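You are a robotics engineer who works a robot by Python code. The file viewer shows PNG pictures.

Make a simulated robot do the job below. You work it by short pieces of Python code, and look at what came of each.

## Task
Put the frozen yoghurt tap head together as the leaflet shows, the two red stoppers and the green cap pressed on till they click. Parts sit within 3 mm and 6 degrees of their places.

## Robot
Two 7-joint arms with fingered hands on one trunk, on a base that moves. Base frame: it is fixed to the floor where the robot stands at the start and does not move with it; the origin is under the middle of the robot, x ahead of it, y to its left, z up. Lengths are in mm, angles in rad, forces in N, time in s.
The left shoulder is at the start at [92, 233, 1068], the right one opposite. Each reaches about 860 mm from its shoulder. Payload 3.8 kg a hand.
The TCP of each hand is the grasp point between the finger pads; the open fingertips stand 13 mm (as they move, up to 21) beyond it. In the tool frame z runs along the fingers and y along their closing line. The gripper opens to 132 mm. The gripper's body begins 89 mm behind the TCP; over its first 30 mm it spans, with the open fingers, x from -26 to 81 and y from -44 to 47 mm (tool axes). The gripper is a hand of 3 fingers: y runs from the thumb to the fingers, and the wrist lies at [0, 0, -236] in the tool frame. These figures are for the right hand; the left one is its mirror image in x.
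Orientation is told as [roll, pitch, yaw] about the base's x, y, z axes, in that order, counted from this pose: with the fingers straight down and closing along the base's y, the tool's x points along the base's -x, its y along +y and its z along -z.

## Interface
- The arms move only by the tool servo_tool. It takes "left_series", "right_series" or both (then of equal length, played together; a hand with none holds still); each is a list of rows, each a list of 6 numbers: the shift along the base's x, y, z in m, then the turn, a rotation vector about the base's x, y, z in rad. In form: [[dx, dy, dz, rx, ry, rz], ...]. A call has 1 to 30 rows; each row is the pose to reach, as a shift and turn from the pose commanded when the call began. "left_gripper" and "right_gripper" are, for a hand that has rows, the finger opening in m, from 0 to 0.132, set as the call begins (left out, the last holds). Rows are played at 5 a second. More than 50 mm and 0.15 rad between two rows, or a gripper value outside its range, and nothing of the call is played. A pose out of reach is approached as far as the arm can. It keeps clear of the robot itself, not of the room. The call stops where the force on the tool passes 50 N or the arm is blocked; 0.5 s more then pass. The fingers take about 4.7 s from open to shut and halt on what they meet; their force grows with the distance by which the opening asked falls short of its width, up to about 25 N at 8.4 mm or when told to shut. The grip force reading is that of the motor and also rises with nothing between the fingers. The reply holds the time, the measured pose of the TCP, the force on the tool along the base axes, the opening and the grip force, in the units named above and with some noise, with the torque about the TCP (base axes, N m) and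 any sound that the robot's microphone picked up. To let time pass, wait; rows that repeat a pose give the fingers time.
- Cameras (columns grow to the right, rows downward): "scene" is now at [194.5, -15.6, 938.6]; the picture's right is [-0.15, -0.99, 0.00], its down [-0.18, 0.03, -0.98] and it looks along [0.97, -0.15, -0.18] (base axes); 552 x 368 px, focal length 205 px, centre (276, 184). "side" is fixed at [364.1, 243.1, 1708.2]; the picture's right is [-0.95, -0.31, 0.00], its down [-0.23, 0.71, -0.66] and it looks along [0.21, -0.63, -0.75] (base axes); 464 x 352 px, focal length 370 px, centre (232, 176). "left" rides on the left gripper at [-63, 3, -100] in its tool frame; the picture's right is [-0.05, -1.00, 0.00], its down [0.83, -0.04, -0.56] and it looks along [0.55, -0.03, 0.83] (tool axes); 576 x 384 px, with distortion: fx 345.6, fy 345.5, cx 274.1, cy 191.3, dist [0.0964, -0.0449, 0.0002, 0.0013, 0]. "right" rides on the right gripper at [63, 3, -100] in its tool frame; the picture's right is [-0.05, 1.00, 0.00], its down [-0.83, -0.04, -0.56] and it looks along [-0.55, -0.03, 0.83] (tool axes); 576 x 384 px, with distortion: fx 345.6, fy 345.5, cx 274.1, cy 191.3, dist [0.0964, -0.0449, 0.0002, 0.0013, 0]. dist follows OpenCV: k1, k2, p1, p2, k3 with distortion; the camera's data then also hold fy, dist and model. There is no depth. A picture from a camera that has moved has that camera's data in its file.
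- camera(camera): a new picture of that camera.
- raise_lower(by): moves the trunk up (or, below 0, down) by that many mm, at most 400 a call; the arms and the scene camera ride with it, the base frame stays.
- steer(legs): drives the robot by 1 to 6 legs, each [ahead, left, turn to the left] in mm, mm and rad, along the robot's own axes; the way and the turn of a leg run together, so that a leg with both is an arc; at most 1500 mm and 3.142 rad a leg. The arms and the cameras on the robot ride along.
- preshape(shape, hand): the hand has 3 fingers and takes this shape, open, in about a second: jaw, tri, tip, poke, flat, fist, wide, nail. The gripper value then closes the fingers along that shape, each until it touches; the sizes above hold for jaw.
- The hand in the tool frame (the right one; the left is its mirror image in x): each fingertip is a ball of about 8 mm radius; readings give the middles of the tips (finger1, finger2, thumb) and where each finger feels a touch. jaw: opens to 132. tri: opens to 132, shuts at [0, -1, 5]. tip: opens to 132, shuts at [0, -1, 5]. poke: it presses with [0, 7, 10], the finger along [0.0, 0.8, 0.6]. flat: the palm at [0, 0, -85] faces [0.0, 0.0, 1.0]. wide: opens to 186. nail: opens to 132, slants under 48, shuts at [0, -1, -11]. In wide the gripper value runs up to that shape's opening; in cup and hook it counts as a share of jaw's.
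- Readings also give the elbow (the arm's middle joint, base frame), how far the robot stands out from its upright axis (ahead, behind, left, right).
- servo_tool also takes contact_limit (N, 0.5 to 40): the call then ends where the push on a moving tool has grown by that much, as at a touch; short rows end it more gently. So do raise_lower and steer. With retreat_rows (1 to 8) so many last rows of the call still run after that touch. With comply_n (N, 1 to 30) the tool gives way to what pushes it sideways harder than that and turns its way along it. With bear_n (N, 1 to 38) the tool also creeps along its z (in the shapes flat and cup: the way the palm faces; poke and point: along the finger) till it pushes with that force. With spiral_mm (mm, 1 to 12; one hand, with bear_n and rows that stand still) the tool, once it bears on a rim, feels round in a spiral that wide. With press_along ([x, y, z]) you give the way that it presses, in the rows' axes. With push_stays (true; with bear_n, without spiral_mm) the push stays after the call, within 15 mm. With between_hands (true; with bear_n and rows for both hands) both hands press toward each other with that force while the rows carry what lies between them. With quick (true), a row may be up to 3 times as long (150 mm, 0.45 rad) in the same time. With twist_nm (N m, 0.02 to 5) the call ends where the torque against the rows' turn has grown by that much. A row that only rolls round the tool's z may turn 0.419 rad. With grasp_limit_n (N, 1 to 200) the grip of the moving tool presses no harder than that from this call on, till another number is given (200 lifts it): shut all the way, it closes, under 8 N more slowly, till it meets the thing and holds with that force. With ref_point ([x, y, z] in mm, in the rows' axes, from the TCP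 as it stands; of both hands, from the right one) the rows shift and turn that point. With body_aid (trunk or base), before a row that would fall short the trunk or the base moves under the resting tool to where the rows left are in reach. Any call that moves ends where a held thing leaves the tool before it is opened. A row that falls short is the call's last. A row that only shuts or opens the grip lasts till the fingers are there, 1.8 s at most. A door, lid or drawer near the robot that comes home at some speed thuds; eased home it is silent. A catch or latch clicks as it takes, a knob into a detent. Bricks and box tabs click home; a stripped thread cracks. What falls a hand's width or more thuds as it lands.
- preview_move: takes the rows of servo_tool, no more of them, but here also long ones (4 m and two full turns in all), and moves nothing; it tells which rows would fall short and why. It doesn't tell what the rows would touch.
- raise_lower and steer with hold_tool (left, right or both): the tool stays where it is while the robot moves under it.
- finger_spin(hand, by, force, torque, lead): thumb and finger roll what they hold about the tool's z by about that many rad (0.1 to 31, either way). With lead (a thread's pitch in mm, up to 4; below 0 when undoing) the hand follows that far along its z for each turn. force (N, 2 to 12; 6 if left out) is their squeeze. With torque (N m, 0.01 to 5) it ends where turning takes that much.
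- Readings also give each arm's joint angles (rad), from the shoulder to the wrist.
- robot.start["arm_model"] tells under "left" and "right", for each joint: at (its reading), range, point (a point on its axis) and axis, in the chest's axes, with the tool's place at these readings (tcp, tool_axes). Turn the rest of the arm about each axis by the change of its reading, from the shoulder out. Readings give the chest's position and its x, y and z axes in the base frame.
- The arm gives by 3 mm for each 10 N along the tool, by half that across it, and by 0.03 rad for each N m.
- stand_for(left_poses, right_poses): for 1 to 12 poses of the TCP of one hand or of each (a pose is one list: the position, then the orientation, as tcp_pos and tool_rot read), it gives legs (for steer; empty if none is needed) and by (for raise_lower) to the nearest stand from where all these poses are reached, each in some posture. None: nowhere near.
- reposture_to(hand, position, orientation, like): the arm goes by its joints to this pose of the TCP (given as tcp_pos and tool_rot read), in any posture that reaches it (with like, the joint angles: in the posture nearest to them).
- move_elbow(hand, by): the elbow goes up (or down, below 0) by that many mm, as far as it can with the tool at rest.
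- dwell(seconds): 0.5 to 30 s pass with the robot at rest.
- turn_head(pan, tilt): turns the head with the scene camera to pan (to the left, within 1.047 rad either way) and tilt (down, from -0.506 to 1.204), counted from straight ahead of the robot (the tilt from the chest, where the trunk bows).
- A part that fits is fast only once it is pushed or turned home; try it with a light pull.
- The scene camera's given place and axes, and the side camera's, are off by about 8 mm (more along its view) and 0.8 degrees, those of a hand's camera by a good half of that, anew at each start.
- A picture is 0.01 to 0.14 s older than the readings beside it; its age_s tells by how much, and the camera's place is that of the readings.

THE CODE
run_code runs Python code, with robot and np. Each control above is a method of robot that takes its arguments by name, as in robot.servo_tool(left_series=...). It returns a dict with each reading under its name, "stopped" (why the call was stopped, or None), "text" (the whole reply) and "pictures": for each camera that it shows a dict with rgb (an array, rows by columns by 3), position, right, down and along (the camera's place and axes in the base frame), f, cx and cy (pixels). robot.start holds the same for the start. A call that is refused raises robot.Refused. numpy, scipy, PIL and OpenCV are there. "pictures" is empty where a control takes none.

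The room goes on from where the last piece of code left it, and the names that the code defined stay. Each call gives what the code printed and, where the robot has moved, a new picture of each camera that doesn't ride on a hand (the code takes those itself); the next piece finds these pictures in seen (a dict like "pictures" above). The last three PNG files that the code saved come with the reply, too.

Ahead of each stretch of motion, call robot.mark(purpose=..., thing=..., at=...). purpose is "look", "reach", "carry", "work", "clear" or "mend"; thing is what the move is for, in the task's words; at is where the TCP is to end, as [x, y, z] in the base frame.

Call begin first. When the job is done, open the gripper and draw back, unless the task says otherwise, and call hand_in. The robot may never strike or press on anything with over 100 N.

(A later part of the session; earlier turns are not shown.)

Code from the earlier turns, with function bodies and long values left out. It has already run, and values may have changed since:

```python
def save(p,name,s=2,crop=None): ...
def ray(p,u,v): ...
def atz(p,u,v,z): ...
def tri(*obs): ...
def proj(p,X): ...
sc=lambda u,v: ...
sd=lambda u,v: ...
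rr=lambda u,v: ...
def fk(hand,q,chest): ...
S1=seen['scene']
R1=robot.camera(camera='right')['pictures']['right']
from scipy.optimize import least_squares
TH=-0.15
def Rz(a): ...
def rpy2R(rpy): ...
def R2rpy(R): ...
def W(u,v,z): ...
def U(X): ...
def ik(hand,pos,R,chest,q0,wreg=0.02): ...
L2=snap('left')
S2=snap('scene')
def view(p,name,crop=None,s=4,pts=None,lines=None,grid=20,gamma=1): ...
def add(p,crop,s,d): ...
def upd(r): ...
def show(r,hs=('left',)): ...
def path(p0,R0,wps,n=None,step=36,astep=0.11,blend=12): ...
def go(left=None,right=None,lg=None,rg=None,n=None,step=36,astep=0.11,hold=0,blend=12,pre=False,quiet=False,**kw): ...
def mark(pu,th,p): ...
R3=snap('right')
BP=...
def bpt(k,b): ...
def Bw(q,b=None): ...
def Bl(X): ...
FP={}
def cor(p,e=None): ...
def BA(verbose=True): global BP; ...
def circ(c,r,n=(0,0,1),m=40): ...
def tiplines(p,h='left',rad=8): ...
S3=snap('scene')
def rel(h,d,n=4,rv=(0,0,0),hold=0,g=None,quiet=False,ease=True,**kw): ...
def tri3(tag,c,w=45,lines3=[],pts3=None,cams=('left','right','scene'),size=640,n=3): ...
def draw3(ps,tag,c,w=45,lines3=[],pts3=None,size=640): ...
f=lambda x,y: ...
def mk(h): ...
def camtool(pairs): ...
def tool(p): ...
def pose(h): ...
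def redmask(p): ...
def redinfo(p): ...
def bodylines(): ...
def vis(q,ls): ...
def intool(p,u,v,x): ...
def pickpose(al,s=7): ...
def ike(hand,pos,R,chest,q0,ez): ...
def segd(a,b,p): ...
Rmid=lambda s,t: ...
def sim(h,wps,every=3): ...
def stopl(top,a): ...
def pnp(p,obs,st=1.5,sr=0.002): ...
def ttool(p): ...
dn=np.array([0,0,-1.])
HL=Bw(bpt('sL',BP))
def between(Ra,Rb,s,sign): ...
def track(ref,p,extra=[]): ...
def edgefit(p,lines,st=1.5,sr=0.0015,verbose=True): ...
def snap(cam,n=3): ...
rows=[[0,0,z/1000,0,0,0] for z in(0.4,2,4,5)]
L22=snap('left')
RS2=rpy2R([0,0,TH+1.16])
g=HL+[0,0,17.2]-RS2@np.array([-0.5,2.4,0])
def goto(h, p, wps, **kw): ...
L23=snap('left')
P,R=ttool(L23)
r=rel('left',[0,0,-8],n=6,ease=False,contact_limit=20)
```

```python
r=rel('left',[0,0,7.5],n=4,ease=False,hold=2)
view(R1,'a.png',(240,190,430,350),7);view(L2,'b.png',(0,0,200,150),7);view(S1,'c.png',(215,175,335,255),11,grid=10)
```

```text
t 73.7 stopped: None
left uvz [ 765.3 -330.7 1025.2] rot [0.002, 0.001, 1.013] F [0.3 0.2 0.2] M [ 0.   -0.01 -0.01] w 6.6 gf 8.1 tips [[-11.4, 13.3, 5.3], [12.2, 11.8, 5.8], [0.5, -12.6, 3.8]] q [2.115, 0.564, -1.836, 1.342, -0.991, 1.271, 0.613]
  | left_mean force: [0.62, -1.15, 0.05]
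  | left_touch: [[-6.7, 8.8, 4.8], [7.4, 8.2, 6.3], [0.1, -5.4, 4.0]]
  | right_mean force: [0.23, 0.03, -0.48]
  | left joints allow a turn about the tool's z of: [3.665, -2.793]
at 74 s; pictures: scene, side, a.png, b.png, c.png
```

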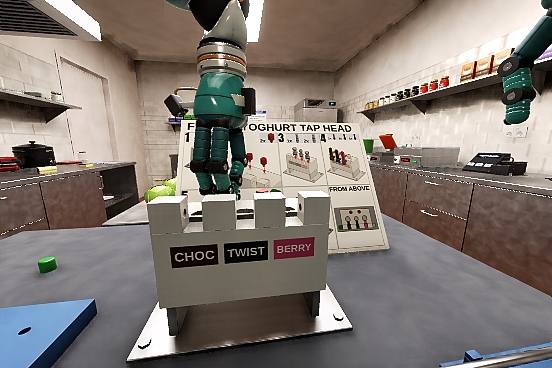

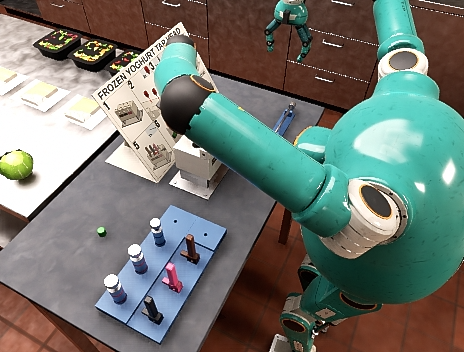

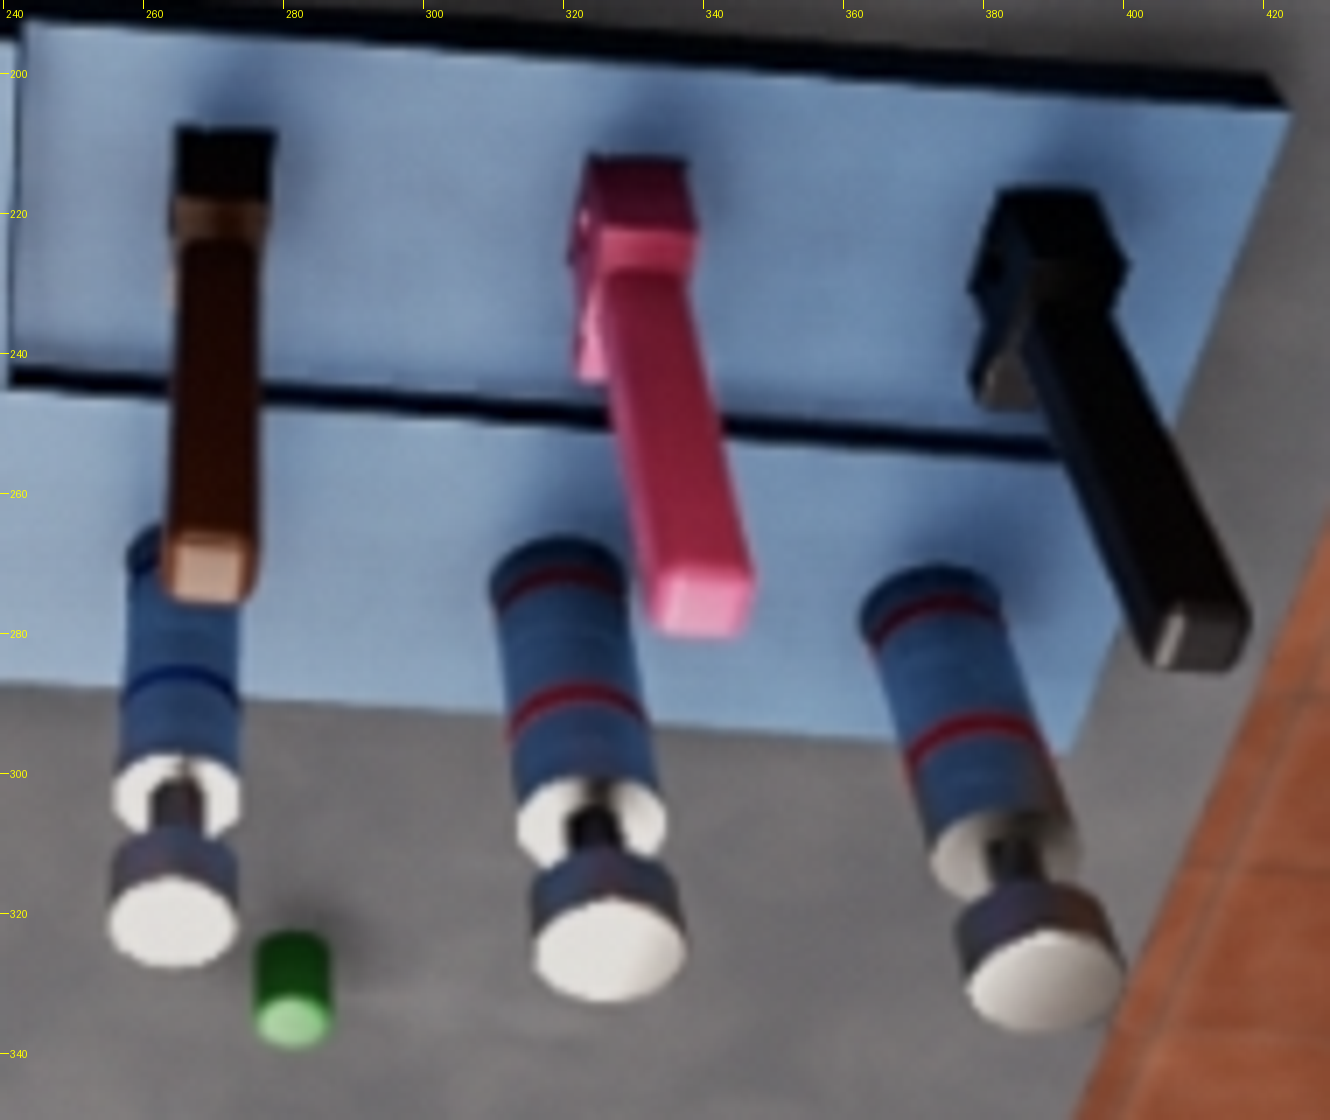

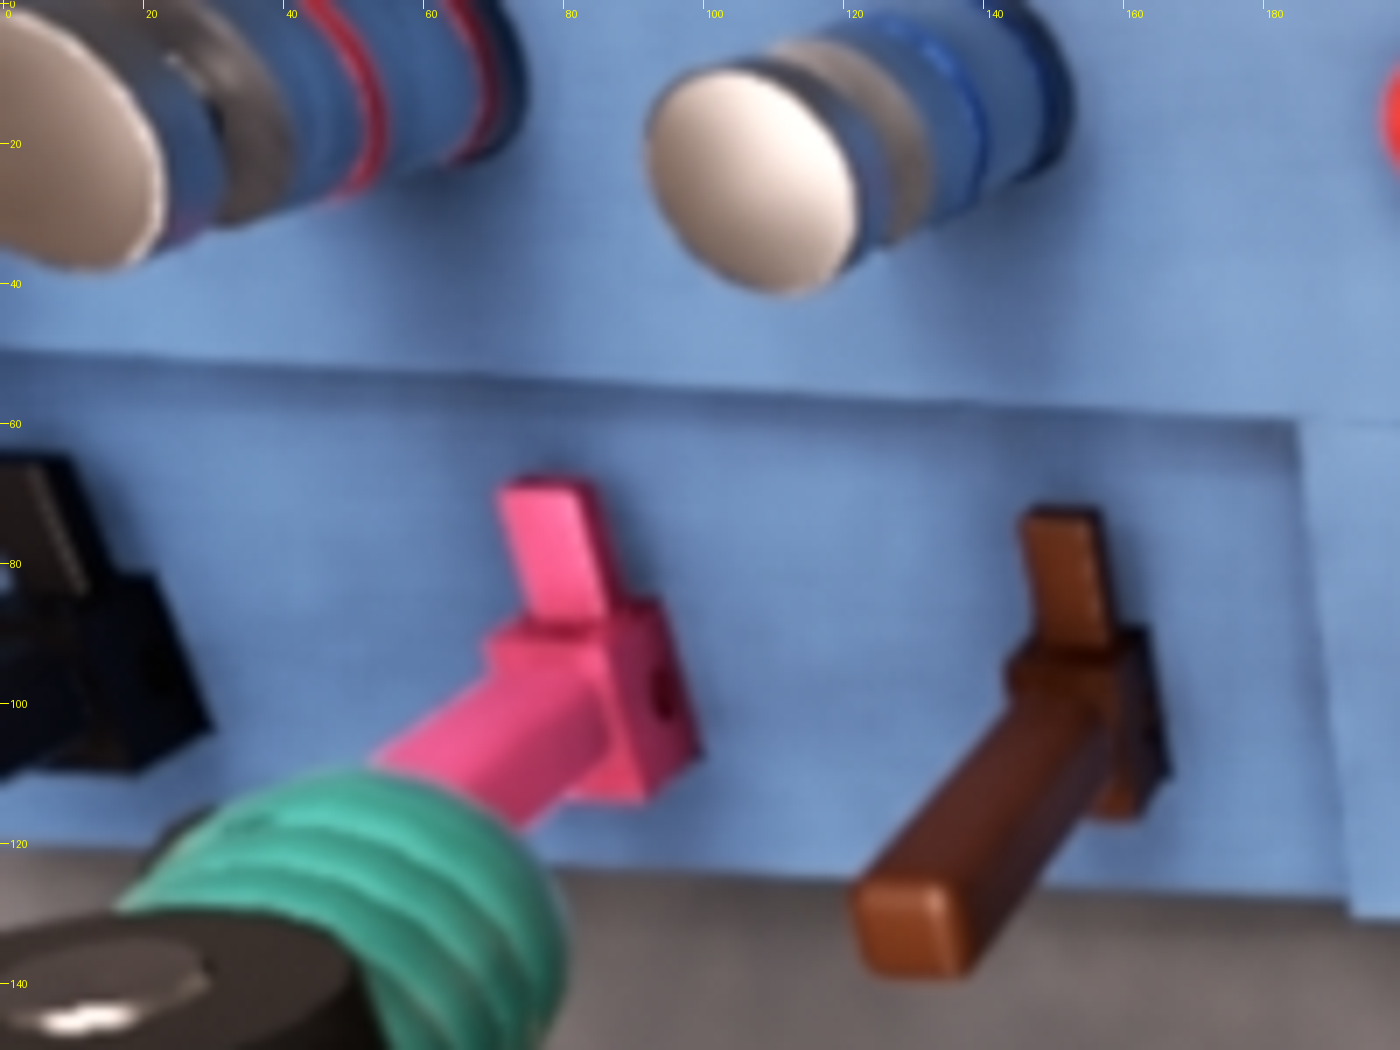

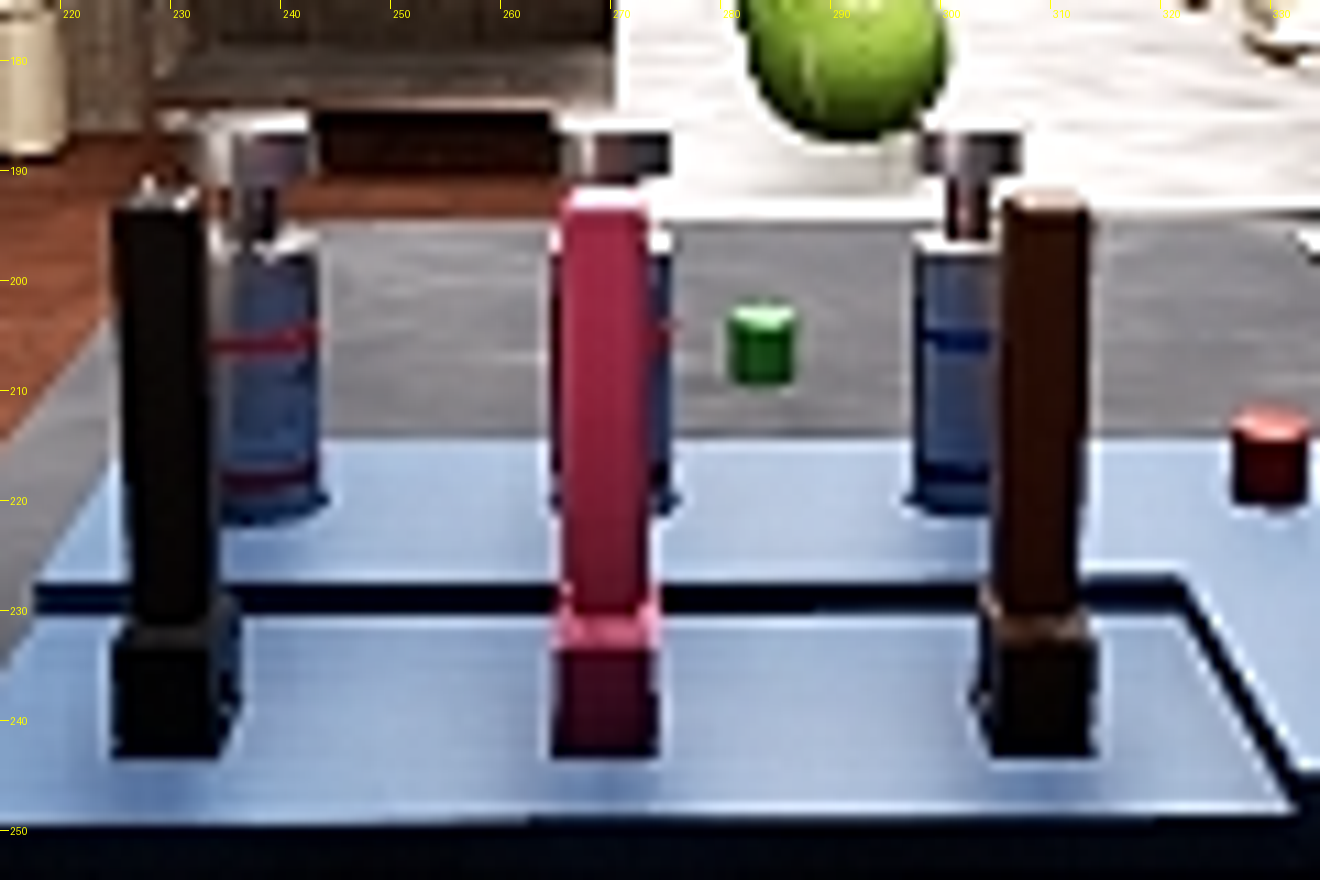

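```python
r=rel('left',[0,0,2.5],n=2,ease=False,hold=2)
add(R1,(240,190),7,dict(piB=(173,921),piM=(610,949),piL=(1045,980),haBr=(209,568),haPk=(701,601),haBk=(1199,637),cap=(292,1021),trFL=(1295,111),trBL=(1070,752),piBs=(177,800),piMs=(592,826)))
add(L2,(0,0),7,dict(piB=(751,181),haBr=(909,932)))
add(S1,(215,175),11,dict(piB=(968,124),piM=(612,124),piL=(253,124),haBr=(1047,197),haPk=(606,197),haBk=(158,198),cap=(762,313),piBs=(966,243),piMs=(612,243),trI=(1183,575)))
add(S1,(190,110),4,dict(trFR=(718,541),trFL=(66,561),trBR=(608,419),trBL=(142,421),plFL=(757,488),plFR=(1156,487),t4FR=(1135,230),botR=(1104,408)))
add(S3,(0,90),4,dict(cap=(187,674),trBR=(377,829)))
BA()
```

```text
t 74.6 stopped: None
left uvz [ 765.8 -330.9 1027. ] rot [0.002, 0.001, 1.013] F [ 1.2 -3.  -4.8] M [-0.04 -0.01 -0.01] w 5.5 gf 12.1 tips [[-12.6, 11.3, 4.6], [12.2, 11.8, 5.8], [0.2, -13.1, 3.9]] q [2.119, 0.569, -1.836, 1.349, -0.991, 1.269, 0.614]
  | left_mean force: [0.84, -3.33, -3.94]
  | left_touch: [[-6.8, 8.1, 6.0], [6.9, 6.7, 5.3], [-0.2, -5.9, 4.9]]
  | right_mean force: [0.19, 0.08, 0.23]
  | left joints allow a turn about the tool's z of: [3.665, -2.793]
right 24 rms 0.34 [('t4FL', array([ 0.9, -0.3]))] [-0.01  0.28 -0.2 ]
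left 27 rms 0.22 [] [-0.23  0.86 -0.31]
scene 20 rms 0.27 [] [-0.13  0.04 -0.12]
left 18 rms 0.23 [] [ 0.13 -0.1  -0.04]
right 18 rms 0.24 [] [ 0.2  -0.21  0.2 ]
right 22 rms 0.25 [] [-0.19 -0.03  0.03]
left 5 rms 0.08 [] [-0.04  0.21 -0.01]
left 17 rms 0.37 [('t3BL', array([ 1.3, -0.3]))] [-0.01 -0.48  0.32]
left 27 rms 0.25 [] [-0.03 -0.64  0.32]
left 12 rms 0.37 [('botBL', array([-0.8, -1.1]))] [ 0.16  0.25 -0.28]
scene 18 rms 0.37 [('trBR', array([-1.1,  0.1])), ('plFL', array([1. , 0.1]))] [0.11 0.03 0.05]
scene 2 rms 0.08 [] [ 0.03 -0.07  0.06]
{'x': (665.1, 0.3), 'y': (-459.5, 0.4), 'z': (1010.8, 2.4), 'yaw': (-0.1407, 0.0011), 'uF': (-55.1, 0.1), 'uB': (-29.4, 0.1), 'hl': (30.0, 0.1), 'hw': (87.7, 0.1), 'p': (49.9, 0.1), 'sw': (9.4, 0.0), 'ub': (52.5, 0.1), 'hb': (79.4, 0.2), 'su': (36.8, 0.1), 'sv': (24.9, 0.1), 'pu': (-42.1, 0.1), 'pz': (15.4, 0.1), 'q0': (-64.7, 0.2), 'q1': (64.2, 0.2), 'qw': (118.8, 0.2), 'qz': (-124.8, 0.2)}
left [-1.037   0.2853 -2.7302 -0.0066 -0.0015  0.0119] [0.5297 1.4044 2.0424 0.0009 0.001  0.001 ]
right [-0.9387  3.4421  5.8309  0.0098 -0.0121  0.0004] [0.5182 1.4118 2.0546 0.0011 0.0011 0.0011]
scene [ 3.0248  2.7696 -6.2932 -0.0069  0.003   0.0003] [0.5813 2.4437 0.7313 0.0019 0.0012 0.0011]
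cap [851.6 -16.9 900.4] [1.3 0.8 2.6]
haBk [598.  103.5 996.4] [1.5 0.7 2.6]
haBr [600.7 -56.4 995.4] [0.6 0.6 2.5]
haPk [598.9  23.4 996.4] [1.4 0.6 2.6]
piB [693.8 -55.6 991.2] [0.5 0.6 2.5]
piBs [697.2 -55.2 962.4] [2.  0.7 2.8]
piL [693.3 104.6 990.9] [2.1 0.8 2.8]
piM [694.7  25.  990.5] [2.  0.6 2.8]
piMs [695.4  25.1 963.1] [2.  0.7 2.8]
st1 [ 604.  -126.5  918.5] [0.5 0.5 2.5]
st2 [ 693.7 -125.5  918.4] [0.5 0.5 2.5]
trBL [734.1 146.6 901.6] [2.8 1.1 3.2]
trBR [ 734.  -164.9  903.1] [0.4 0.5 2.5]
trFI [563.4 -96.3 902.4] [0.6 0.6 2.5]
trFL [563.1 144.7 893.6] [1.5 0.9 2.8]
trFR [ 564.2 -166.1  902.4] [0.5 0.5 2.5]
trI [648.4 -95.6 902.9] [0.5 0.5 2.5]
trMR [ 649.3 -165.6  901.8] [0.5 0.5 2.5]
at 75 s; pictures: scene, side
```

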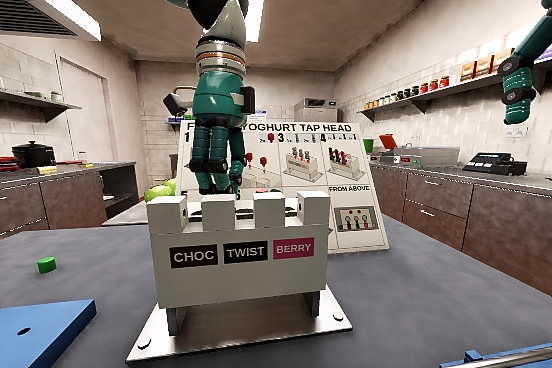

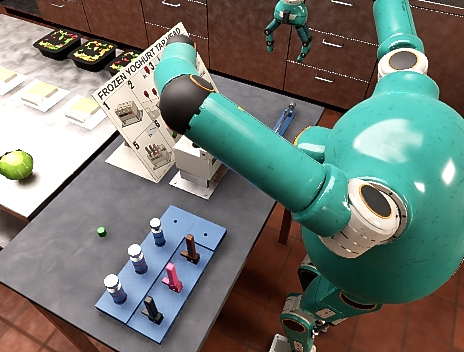

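```python
P,R=pose('left');mark('clear','red stopper',P+[0,0,40])
r=rel('left',[0,0,-1],n=1,g=26,hold=1,quiet=True)
RP=rpy2R([0,0,TH+0.2]);pi=W(694,24.6,991);offP=np.array([-0.3,1.6,0])
mark('reach','piston',pi)
r=go([(P+[0,0,38],RS2),(W(750,-270,1078),rpy2R([0,0,TH+.95])),(W(705,-30,1062),RP),(pi+[0,0,28]-RP@offP,RP)],lg=48,blend=20,hold=1)
def pisl(top,rad,a=dn,L=100): return [circ(top+a*s,r_,a) for s,r_ in((0,rad),(11,rad),(28,rad),(L,rad))]
L24=snap('left');q=cor(L24)
view(L24,'a.png',None,2.5,lines=vis(q,pisl(pi,13.75,L=88.4)),pts=proj(q,[FP[k] for k in('haBr','haPk','haBk','trFL','trFI','trI')]))
```

```text
t 80.1 stopped: None
left uvz [ 693.4   22.7 1019.1] rot [-0.003, 0.003, 0.049] F [ 0.6 -1.6 -0.7] M [-0.02 -0.01  0.  ] w 48.0 gf 0.0 tips [[-12.3, 32.3, 4.3], [11.4, 31.7, 5.1], [0.0, -33.0, 4.7]] q [1.944, 1.546, -1.827, 1.861, -1.257, 1.351, -0.766]
  | left joints allow a turn about the tool's z of: [2.269, -3.84]
at 80 s; pictures: scene, side, a.png
```

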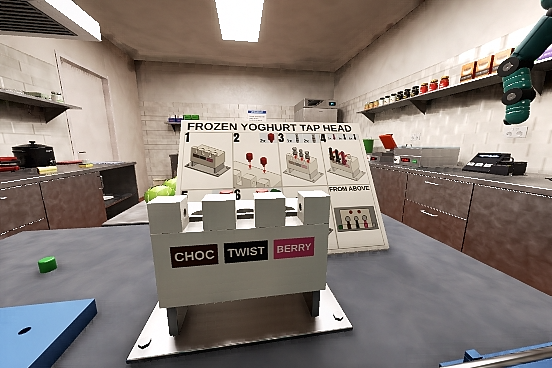

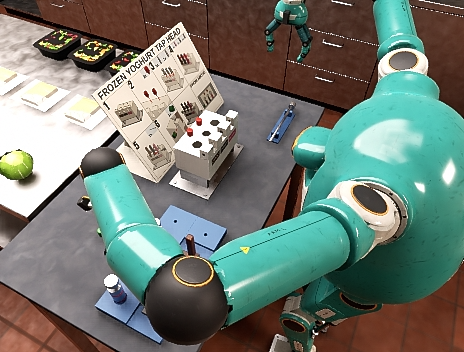

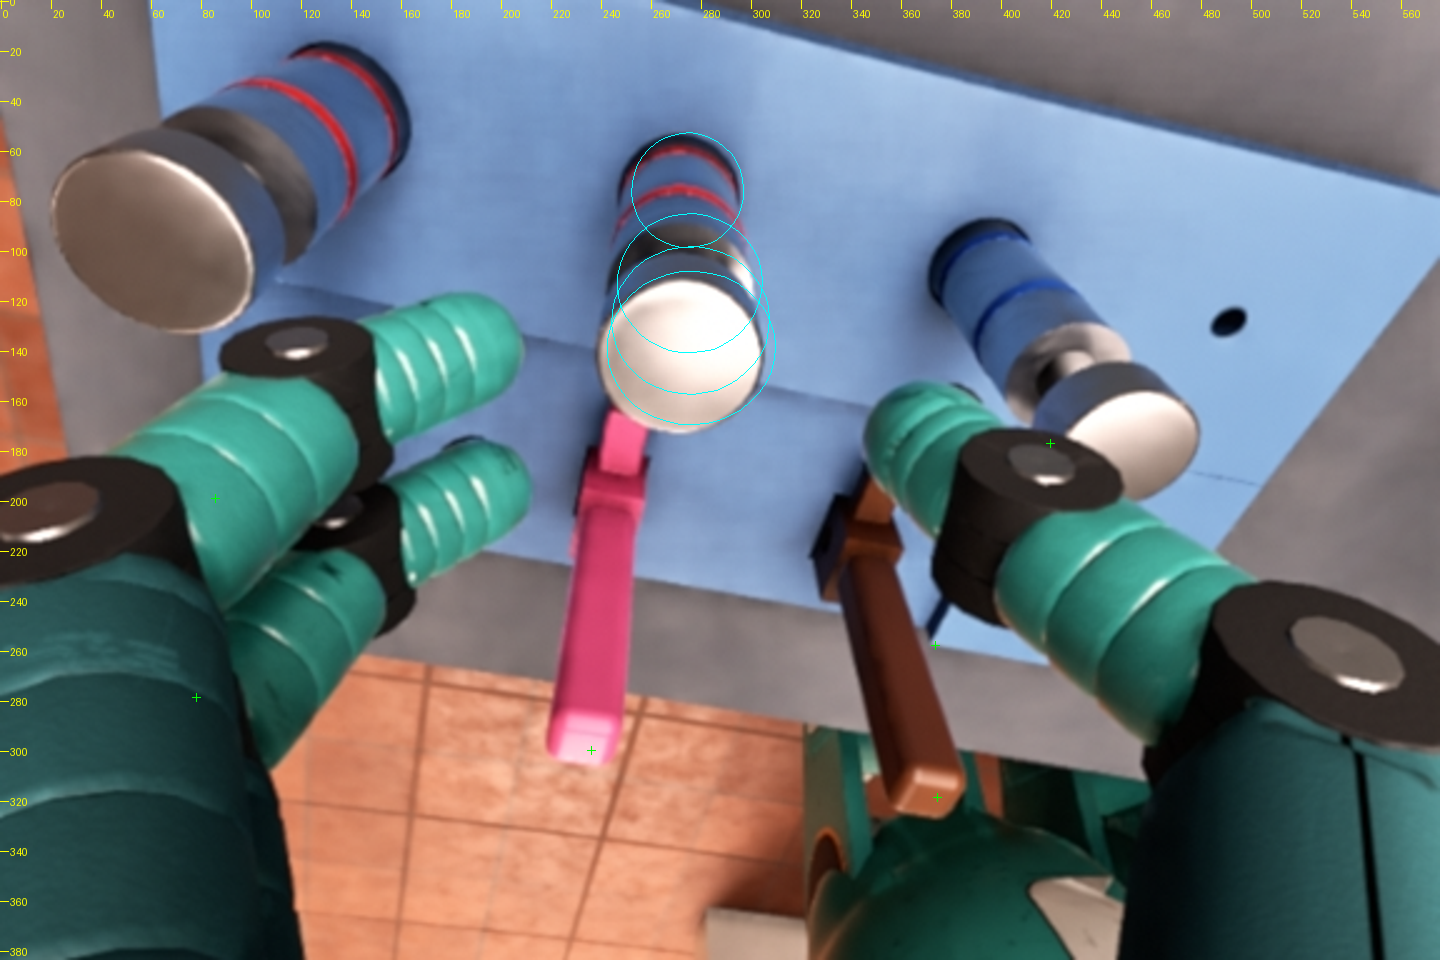

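```python
def fitcirc(p,pix,z,s=2.5):
    X=np.array([atz(cor(p),x/s-.5,y/s-.5,z) for x,y in pix])[:,:2]
    sol=least_squares(lambda c:np.linalg.norm(X-c[:2],axis=1)-c[2],np.r_[X.mean(0),10]);return np.r_[sol.x[:2],z],sol.x[2]
c,rad=fitcirc(L24,[(597,357),(765,357),(680,433),(682,278)],991);print(U(c),rad)
print('L',[U(x) if i==0 else x for i,x in enumerate(fitcirc(L24,[(50,215),(257,268),(183,334),(125,146)],991))])
print('hole',U(atz(q,1228/2.5-.5,322/2.5-.5,902.6)))
g=c-RP@offP;g[2]=990.6
r=go([(g+[0,0,17],RP),(g,RP)],lg=36,n=5,blend=3)
r=rel('left',[0,0,0],n=1,g=0,hold=3,grasp_limit_n=14)
L25=snap('left');q=cor(L25);P,R=tool(L25);print(R.T@(c-P))
view(L25,'a.png',(150,50,400,260),5,lines=vis(q,pisl(c,13.75,L=88.4)))
```

```text
[692.27413613  25.90087574 991.        ] 13.921798199584495
L [array([691.46107808, 105.74721379, 991.        ]), 14.006470316108876]
hole [ 693.49583501 -122.43026926  902.6       ]
t 81.4 stopped: None
left uvz [694.2  22.8 992.5] rot [-0.004, -0.006, 0.049] F [-1.3  0.2  0.5] M [-0.03 -0.03  0.05] w 37.1 gf 0.0 tips [[-11.4, 25.8, 5.2], [12.0, 26.6, 4.7], [-0.8, -27.3, 3.7]] q [1.932, 1.534, -1.887, 1.876, -1.286, 1.271, -0.757]
  | left joints allow a turn about the tool's z of: [2.269, -3.84]
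t 83.2 stopped: None
left uvz [694.3  22.9 992.1] rot [-0.004, -0.006, 0.049] F [-0.1 -0.   0.6] M [ 0.02  0.04 -0.01] w 20.8 gf 14.2 tips [[-12.2, 16.1, 4.5], [12.1, 17.6, 4.6], [-0.7, -18.1, 3.7]] q [1.93, 1.536, -1.887, 1.878, -1.288, 1.269, -0.756]
  | left_mean force: [0.08, 0.27, 0.17]
  | left_touch: [[-7.7, 12.3, 4.6], [9.3, 12.1, 5.2], [-0.6, -12.0, 4.5]]
  | right_mean force: [-0.15, -0.1, 0.02]
  | left joints allow a turn about the tool's z of: [2.269, -3.84]
[0.26909593 3.42180648 1.24986304]
at 83 s; pictures: scene, side, a.png
```

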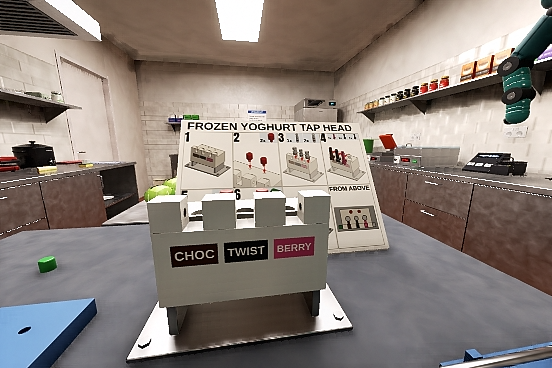

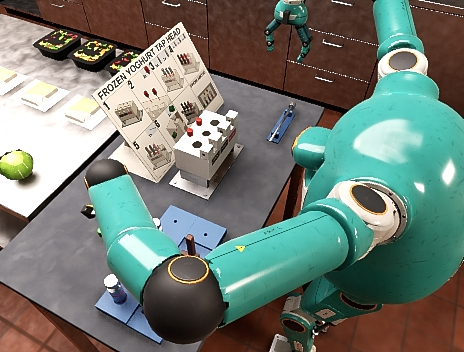

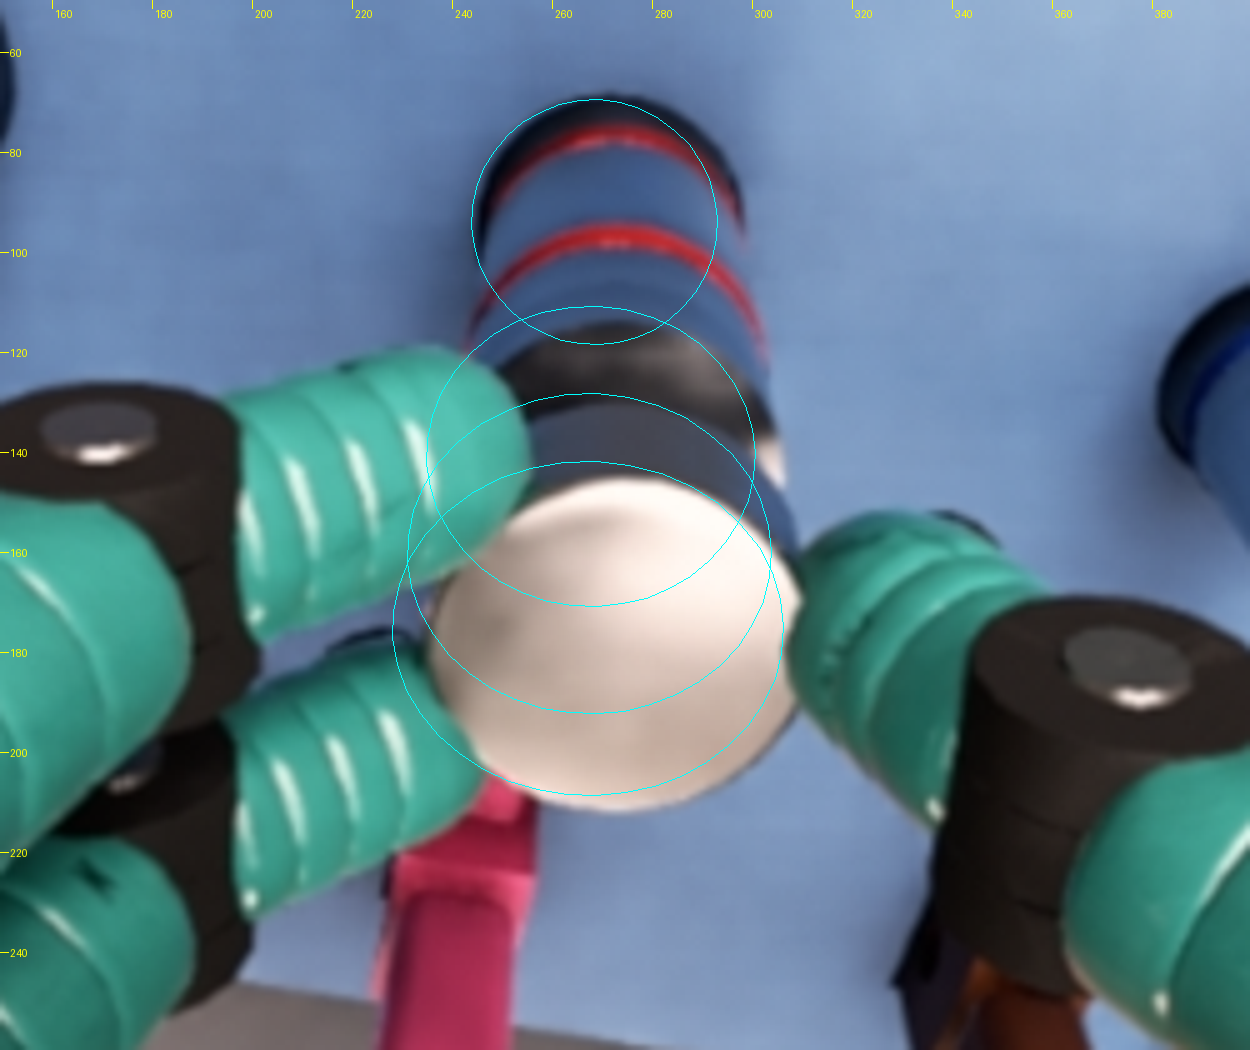

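```python
HR=Bw(bpt('hR',BP));HM=Bw(bpt('hM',BP));HLb=Bw(bpt('hL',BP))
mark('carry','piston',HR+[0,0,35])
r=rel('left',[0,0,9],n=3,hold=2)
L26=snap('left');q=cor(L26);P,R=tool(L26)
view(L26,'a.png',(150,50,400,260),5,lines=vis(q,pisl(P+R@[1.3,1.1,0.8],13.75,R[:,2],L=82)))
```

```text
t 84.3 stopped: None
left uvz [ 694.3   21.8 1002. ] rot [-0.004, -0.006, 0.049] F [-0.3 -0.  -1.3] M [ 0.   -0.03  0.02] w 20.7 gf 13.4 tips [[-12.2, 16.1, 4.5], [12.1, 17.6, 4.6], [-0.7, -18.1, 3.7]] q [1.944, 1.539, -1.874, 1.871, -1.276, 1.293, -0.761]
  | left_mean force: [0.13, 0.29, -1.97]
  | left_touch: [[-7.8, 12.1, 4.5], [9.2, 12.7, 5.5], [-0.3, -11.5, 4.0]]
  | right_mean force: [-0.06, -0.22, 0.1]
  | left joints allow a turn about the tool's z of: [2.269, -3.84]
at 84 s; pictures: scene, side, a.png
```

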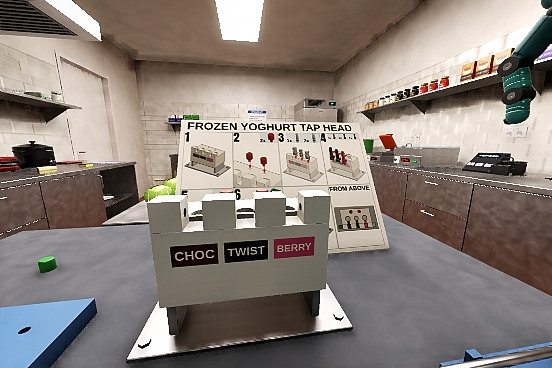

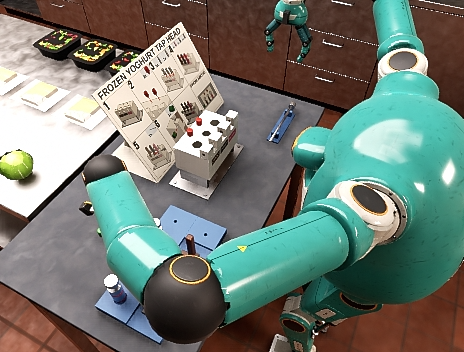

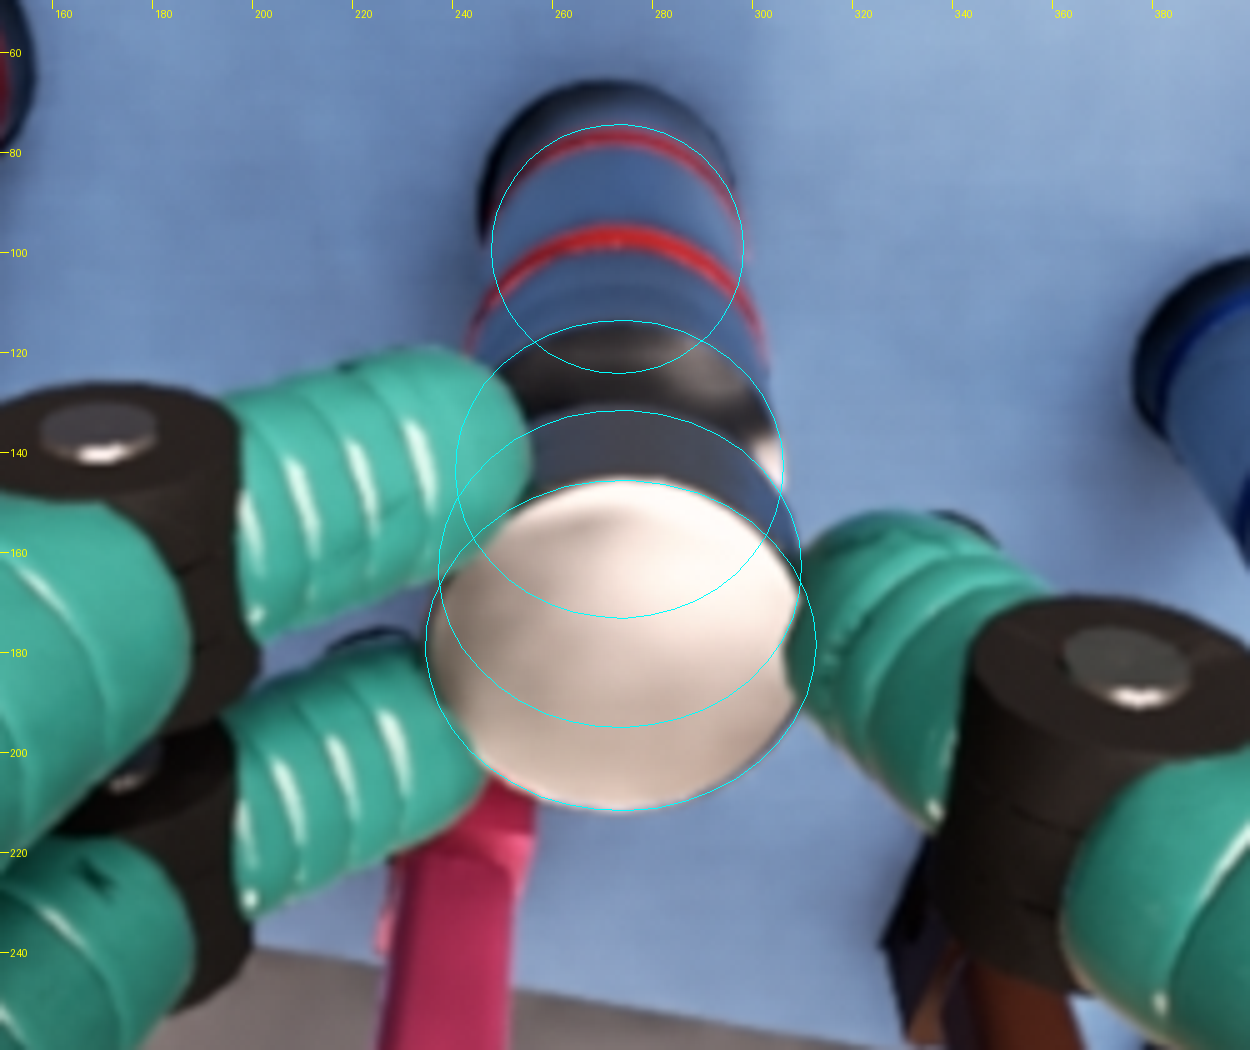

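```python
offP=np.array([1.2,1.1,0]);t=HR-RP@offP
r=go([(P+[0,0,30],RP),(W(738,5,1100),RP),(W(732,-200,1150),RP),(t+W(0,30,145),RP),(t+[0,0,128],RP)],step=26,blend=22,hold=1)
ps={c:snap(c) for c in('left','right','scene')}
edgefit(ps['left'],bodylines());track(S2,ps['scene']);track(R3,ps['right'])
P,R=ttool(ps['left']);print(R.T@(HR-P))
ls=pisl(P+R@(offP+[0,0,.8]),13.75,R[:,2],L=100)+[circ(HR,14.2)]
draw3(ps,'a.png',HR+[0,0,50],75,ls)
view(ps['left'],'b.png',None,2.5,lines=vis(cor(ps['left']),bodylines()))
```

```text
t 89.2 stopped: None
left uvz [ 727.  -404.7 1139.1] rot [0.0, 0.004, 0.052] F [ 0.1  0.3 -2. ] M [-0.    0.03 -0.01] w 20.1 gf 14.0 tips [[-12.2, 16.1, 4.5], [12.1, 17.6, 4.6], [-0.7, -18.1, 3.7]] q [2.253, 0.45, -1.641, 1.173, -0.927, 1.527, -0.262]
  | left_touch: [[-7.8, 12.5, 4.7], [8.4, 13.0, 4.5], [0.5, -12.7, 3.6]]
  | left joints allow a turn about the tool's z of: [2.793, -3.665]
edgefit 177 [-0.1975 -0.1589  0.0117 -0.0001  0.     -0.0017] med 0.15 shift uvz [ 0.07  0.22 -0.09]
track 12 [-0.2701 -0.0935 -0.0157 -0.0002 -0.0002 -0.0005] 0.17
track 11 [ 0.3528 -0.5151  0.0454  0.0004  0.0002  0.0003] 0.25
[ -0.81732139  -1.51224534 128.43045472]
left crop (138, -39) s 2.302
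right crop (96, 305) s 3.902
scene crop (224, 111) s 5.424
at 89 s; pictures: scene, side, a.png, b.png
```

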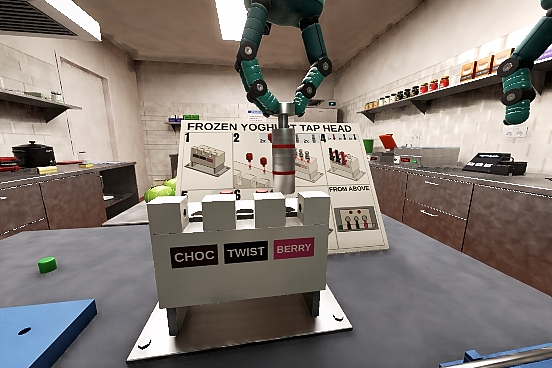

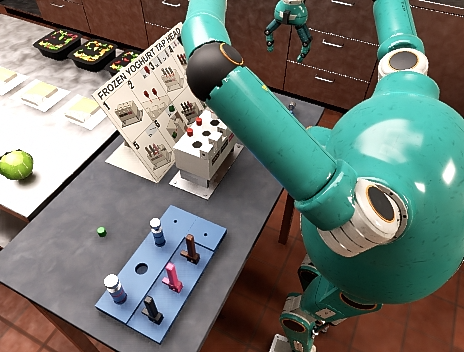

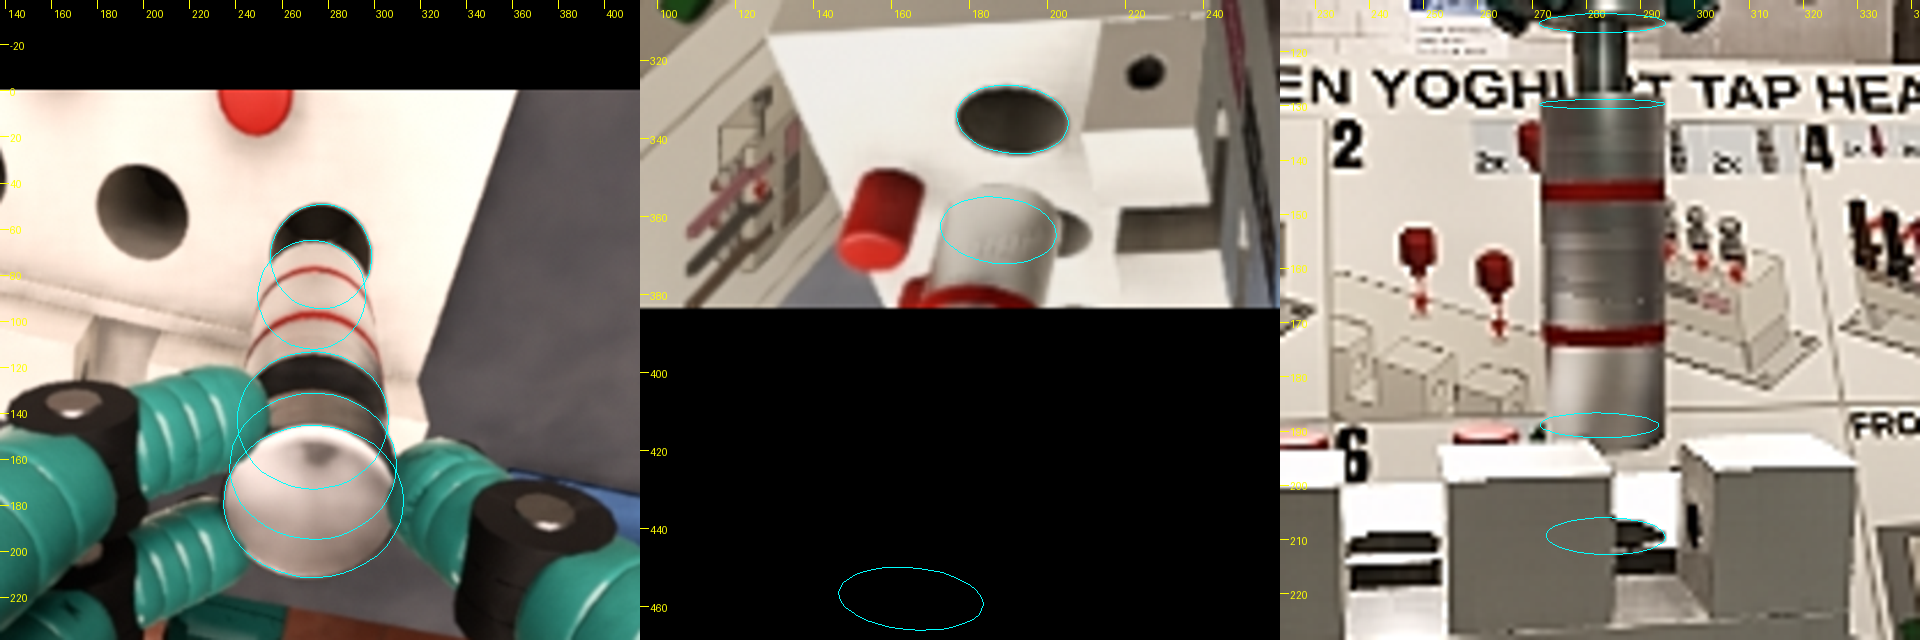

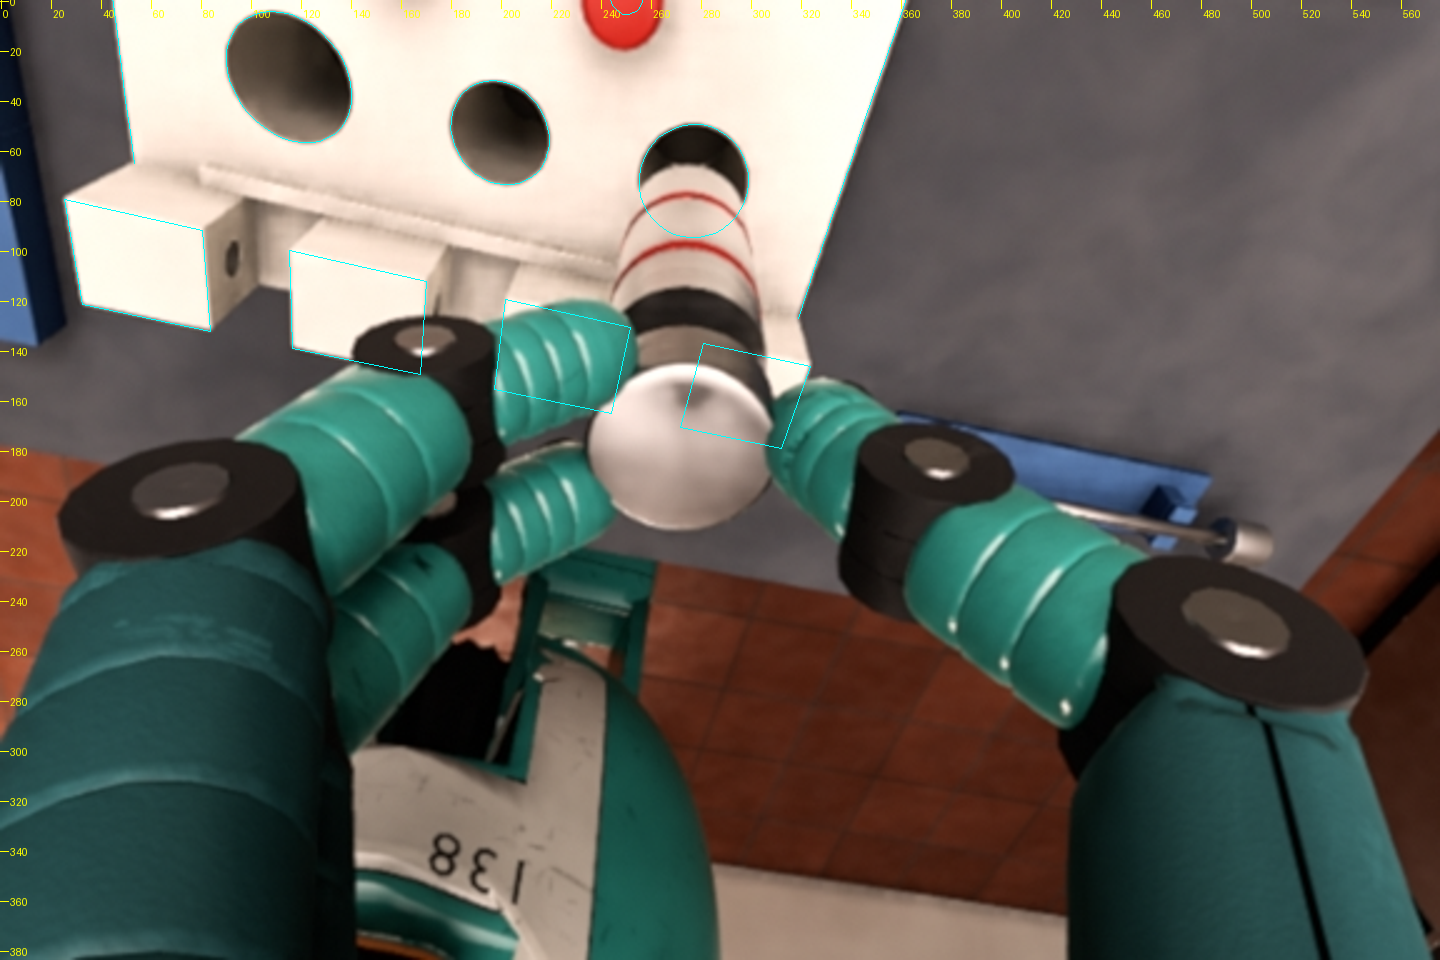

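```python
botT=offP+np.array([0,0,104])+R.T@W(0,-1.4,0);e=U(P+R@botT-HR);print(e)
r=rel('left',W(-e[0],-e[1],-e[2]+4),n=4,hold=1)
def look3(cams=('left','right','scene'),lines=None):
    ps={c:snap(c) for c in cams}
    if 'left' in ps: edgefit(ps['left'],lines or bodylines())
    if 'scene' in ps: track(S2,ps['scene'])
    if 'right' in ps: track(R3,ps['right'])
    return ps
ps=look3();P,R=ttool(ps['left']);print(U(P+R@botT-HR))
ls=[circ(HR+[0,0,z],13.75) for z in(7,40,70)]+[circ(HR,14.2)]
draw3(ps,'a.png',HR+[0,0,22],40,ls)
```

```text
[-2.35406112  0.71655497 24.44829484]
t 90.4 stopped: None
left uvz [ 728.1 -406.9 1118. ] rot [0.0, 0.002, 0.052] F [ 0.1  0.2 -2. ] M [-0.04  0.    0.01] w 20.1 gf 14.5 tips [[-12.2, 16.1, 4.5], [12.1, 17.6, 4.6], [-0.7, -18.1, 3.7]] q [2.225, 0.44, -1.653, 1.194, -0.948, 1.487, -0.25]
  | left_touch: [[-8.1, 11.7, 5.1], [8.4, 12.6, 5.2], [0.0, -11.8, 4.1]]
  | left joints allow a turn about the tool's z of: [2.793, -3.665]
edgefit 169 [ 0.0953  0.1418  0.7926 -0.0003  0.0002  0.0002] med 0.17 shift uvz [-0.55 -0.27 -0.56]
track 12 [-0.2649 -0.1044 -0.0502 -0.0001 -0.0001 -0.0004] 0.16
track 10 [ 0.3193 -0.6323  0.2736  0.0002  0.0005  0.0003] 0.1
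[-0.04780106 -1.90467975  3.32939444]
left crop (200, 26) s 4.444
right crop (144, 315) s 7.805
scene crop (252, 161) s 10.323
at 90 s; pictures: scene, side, a.png
```

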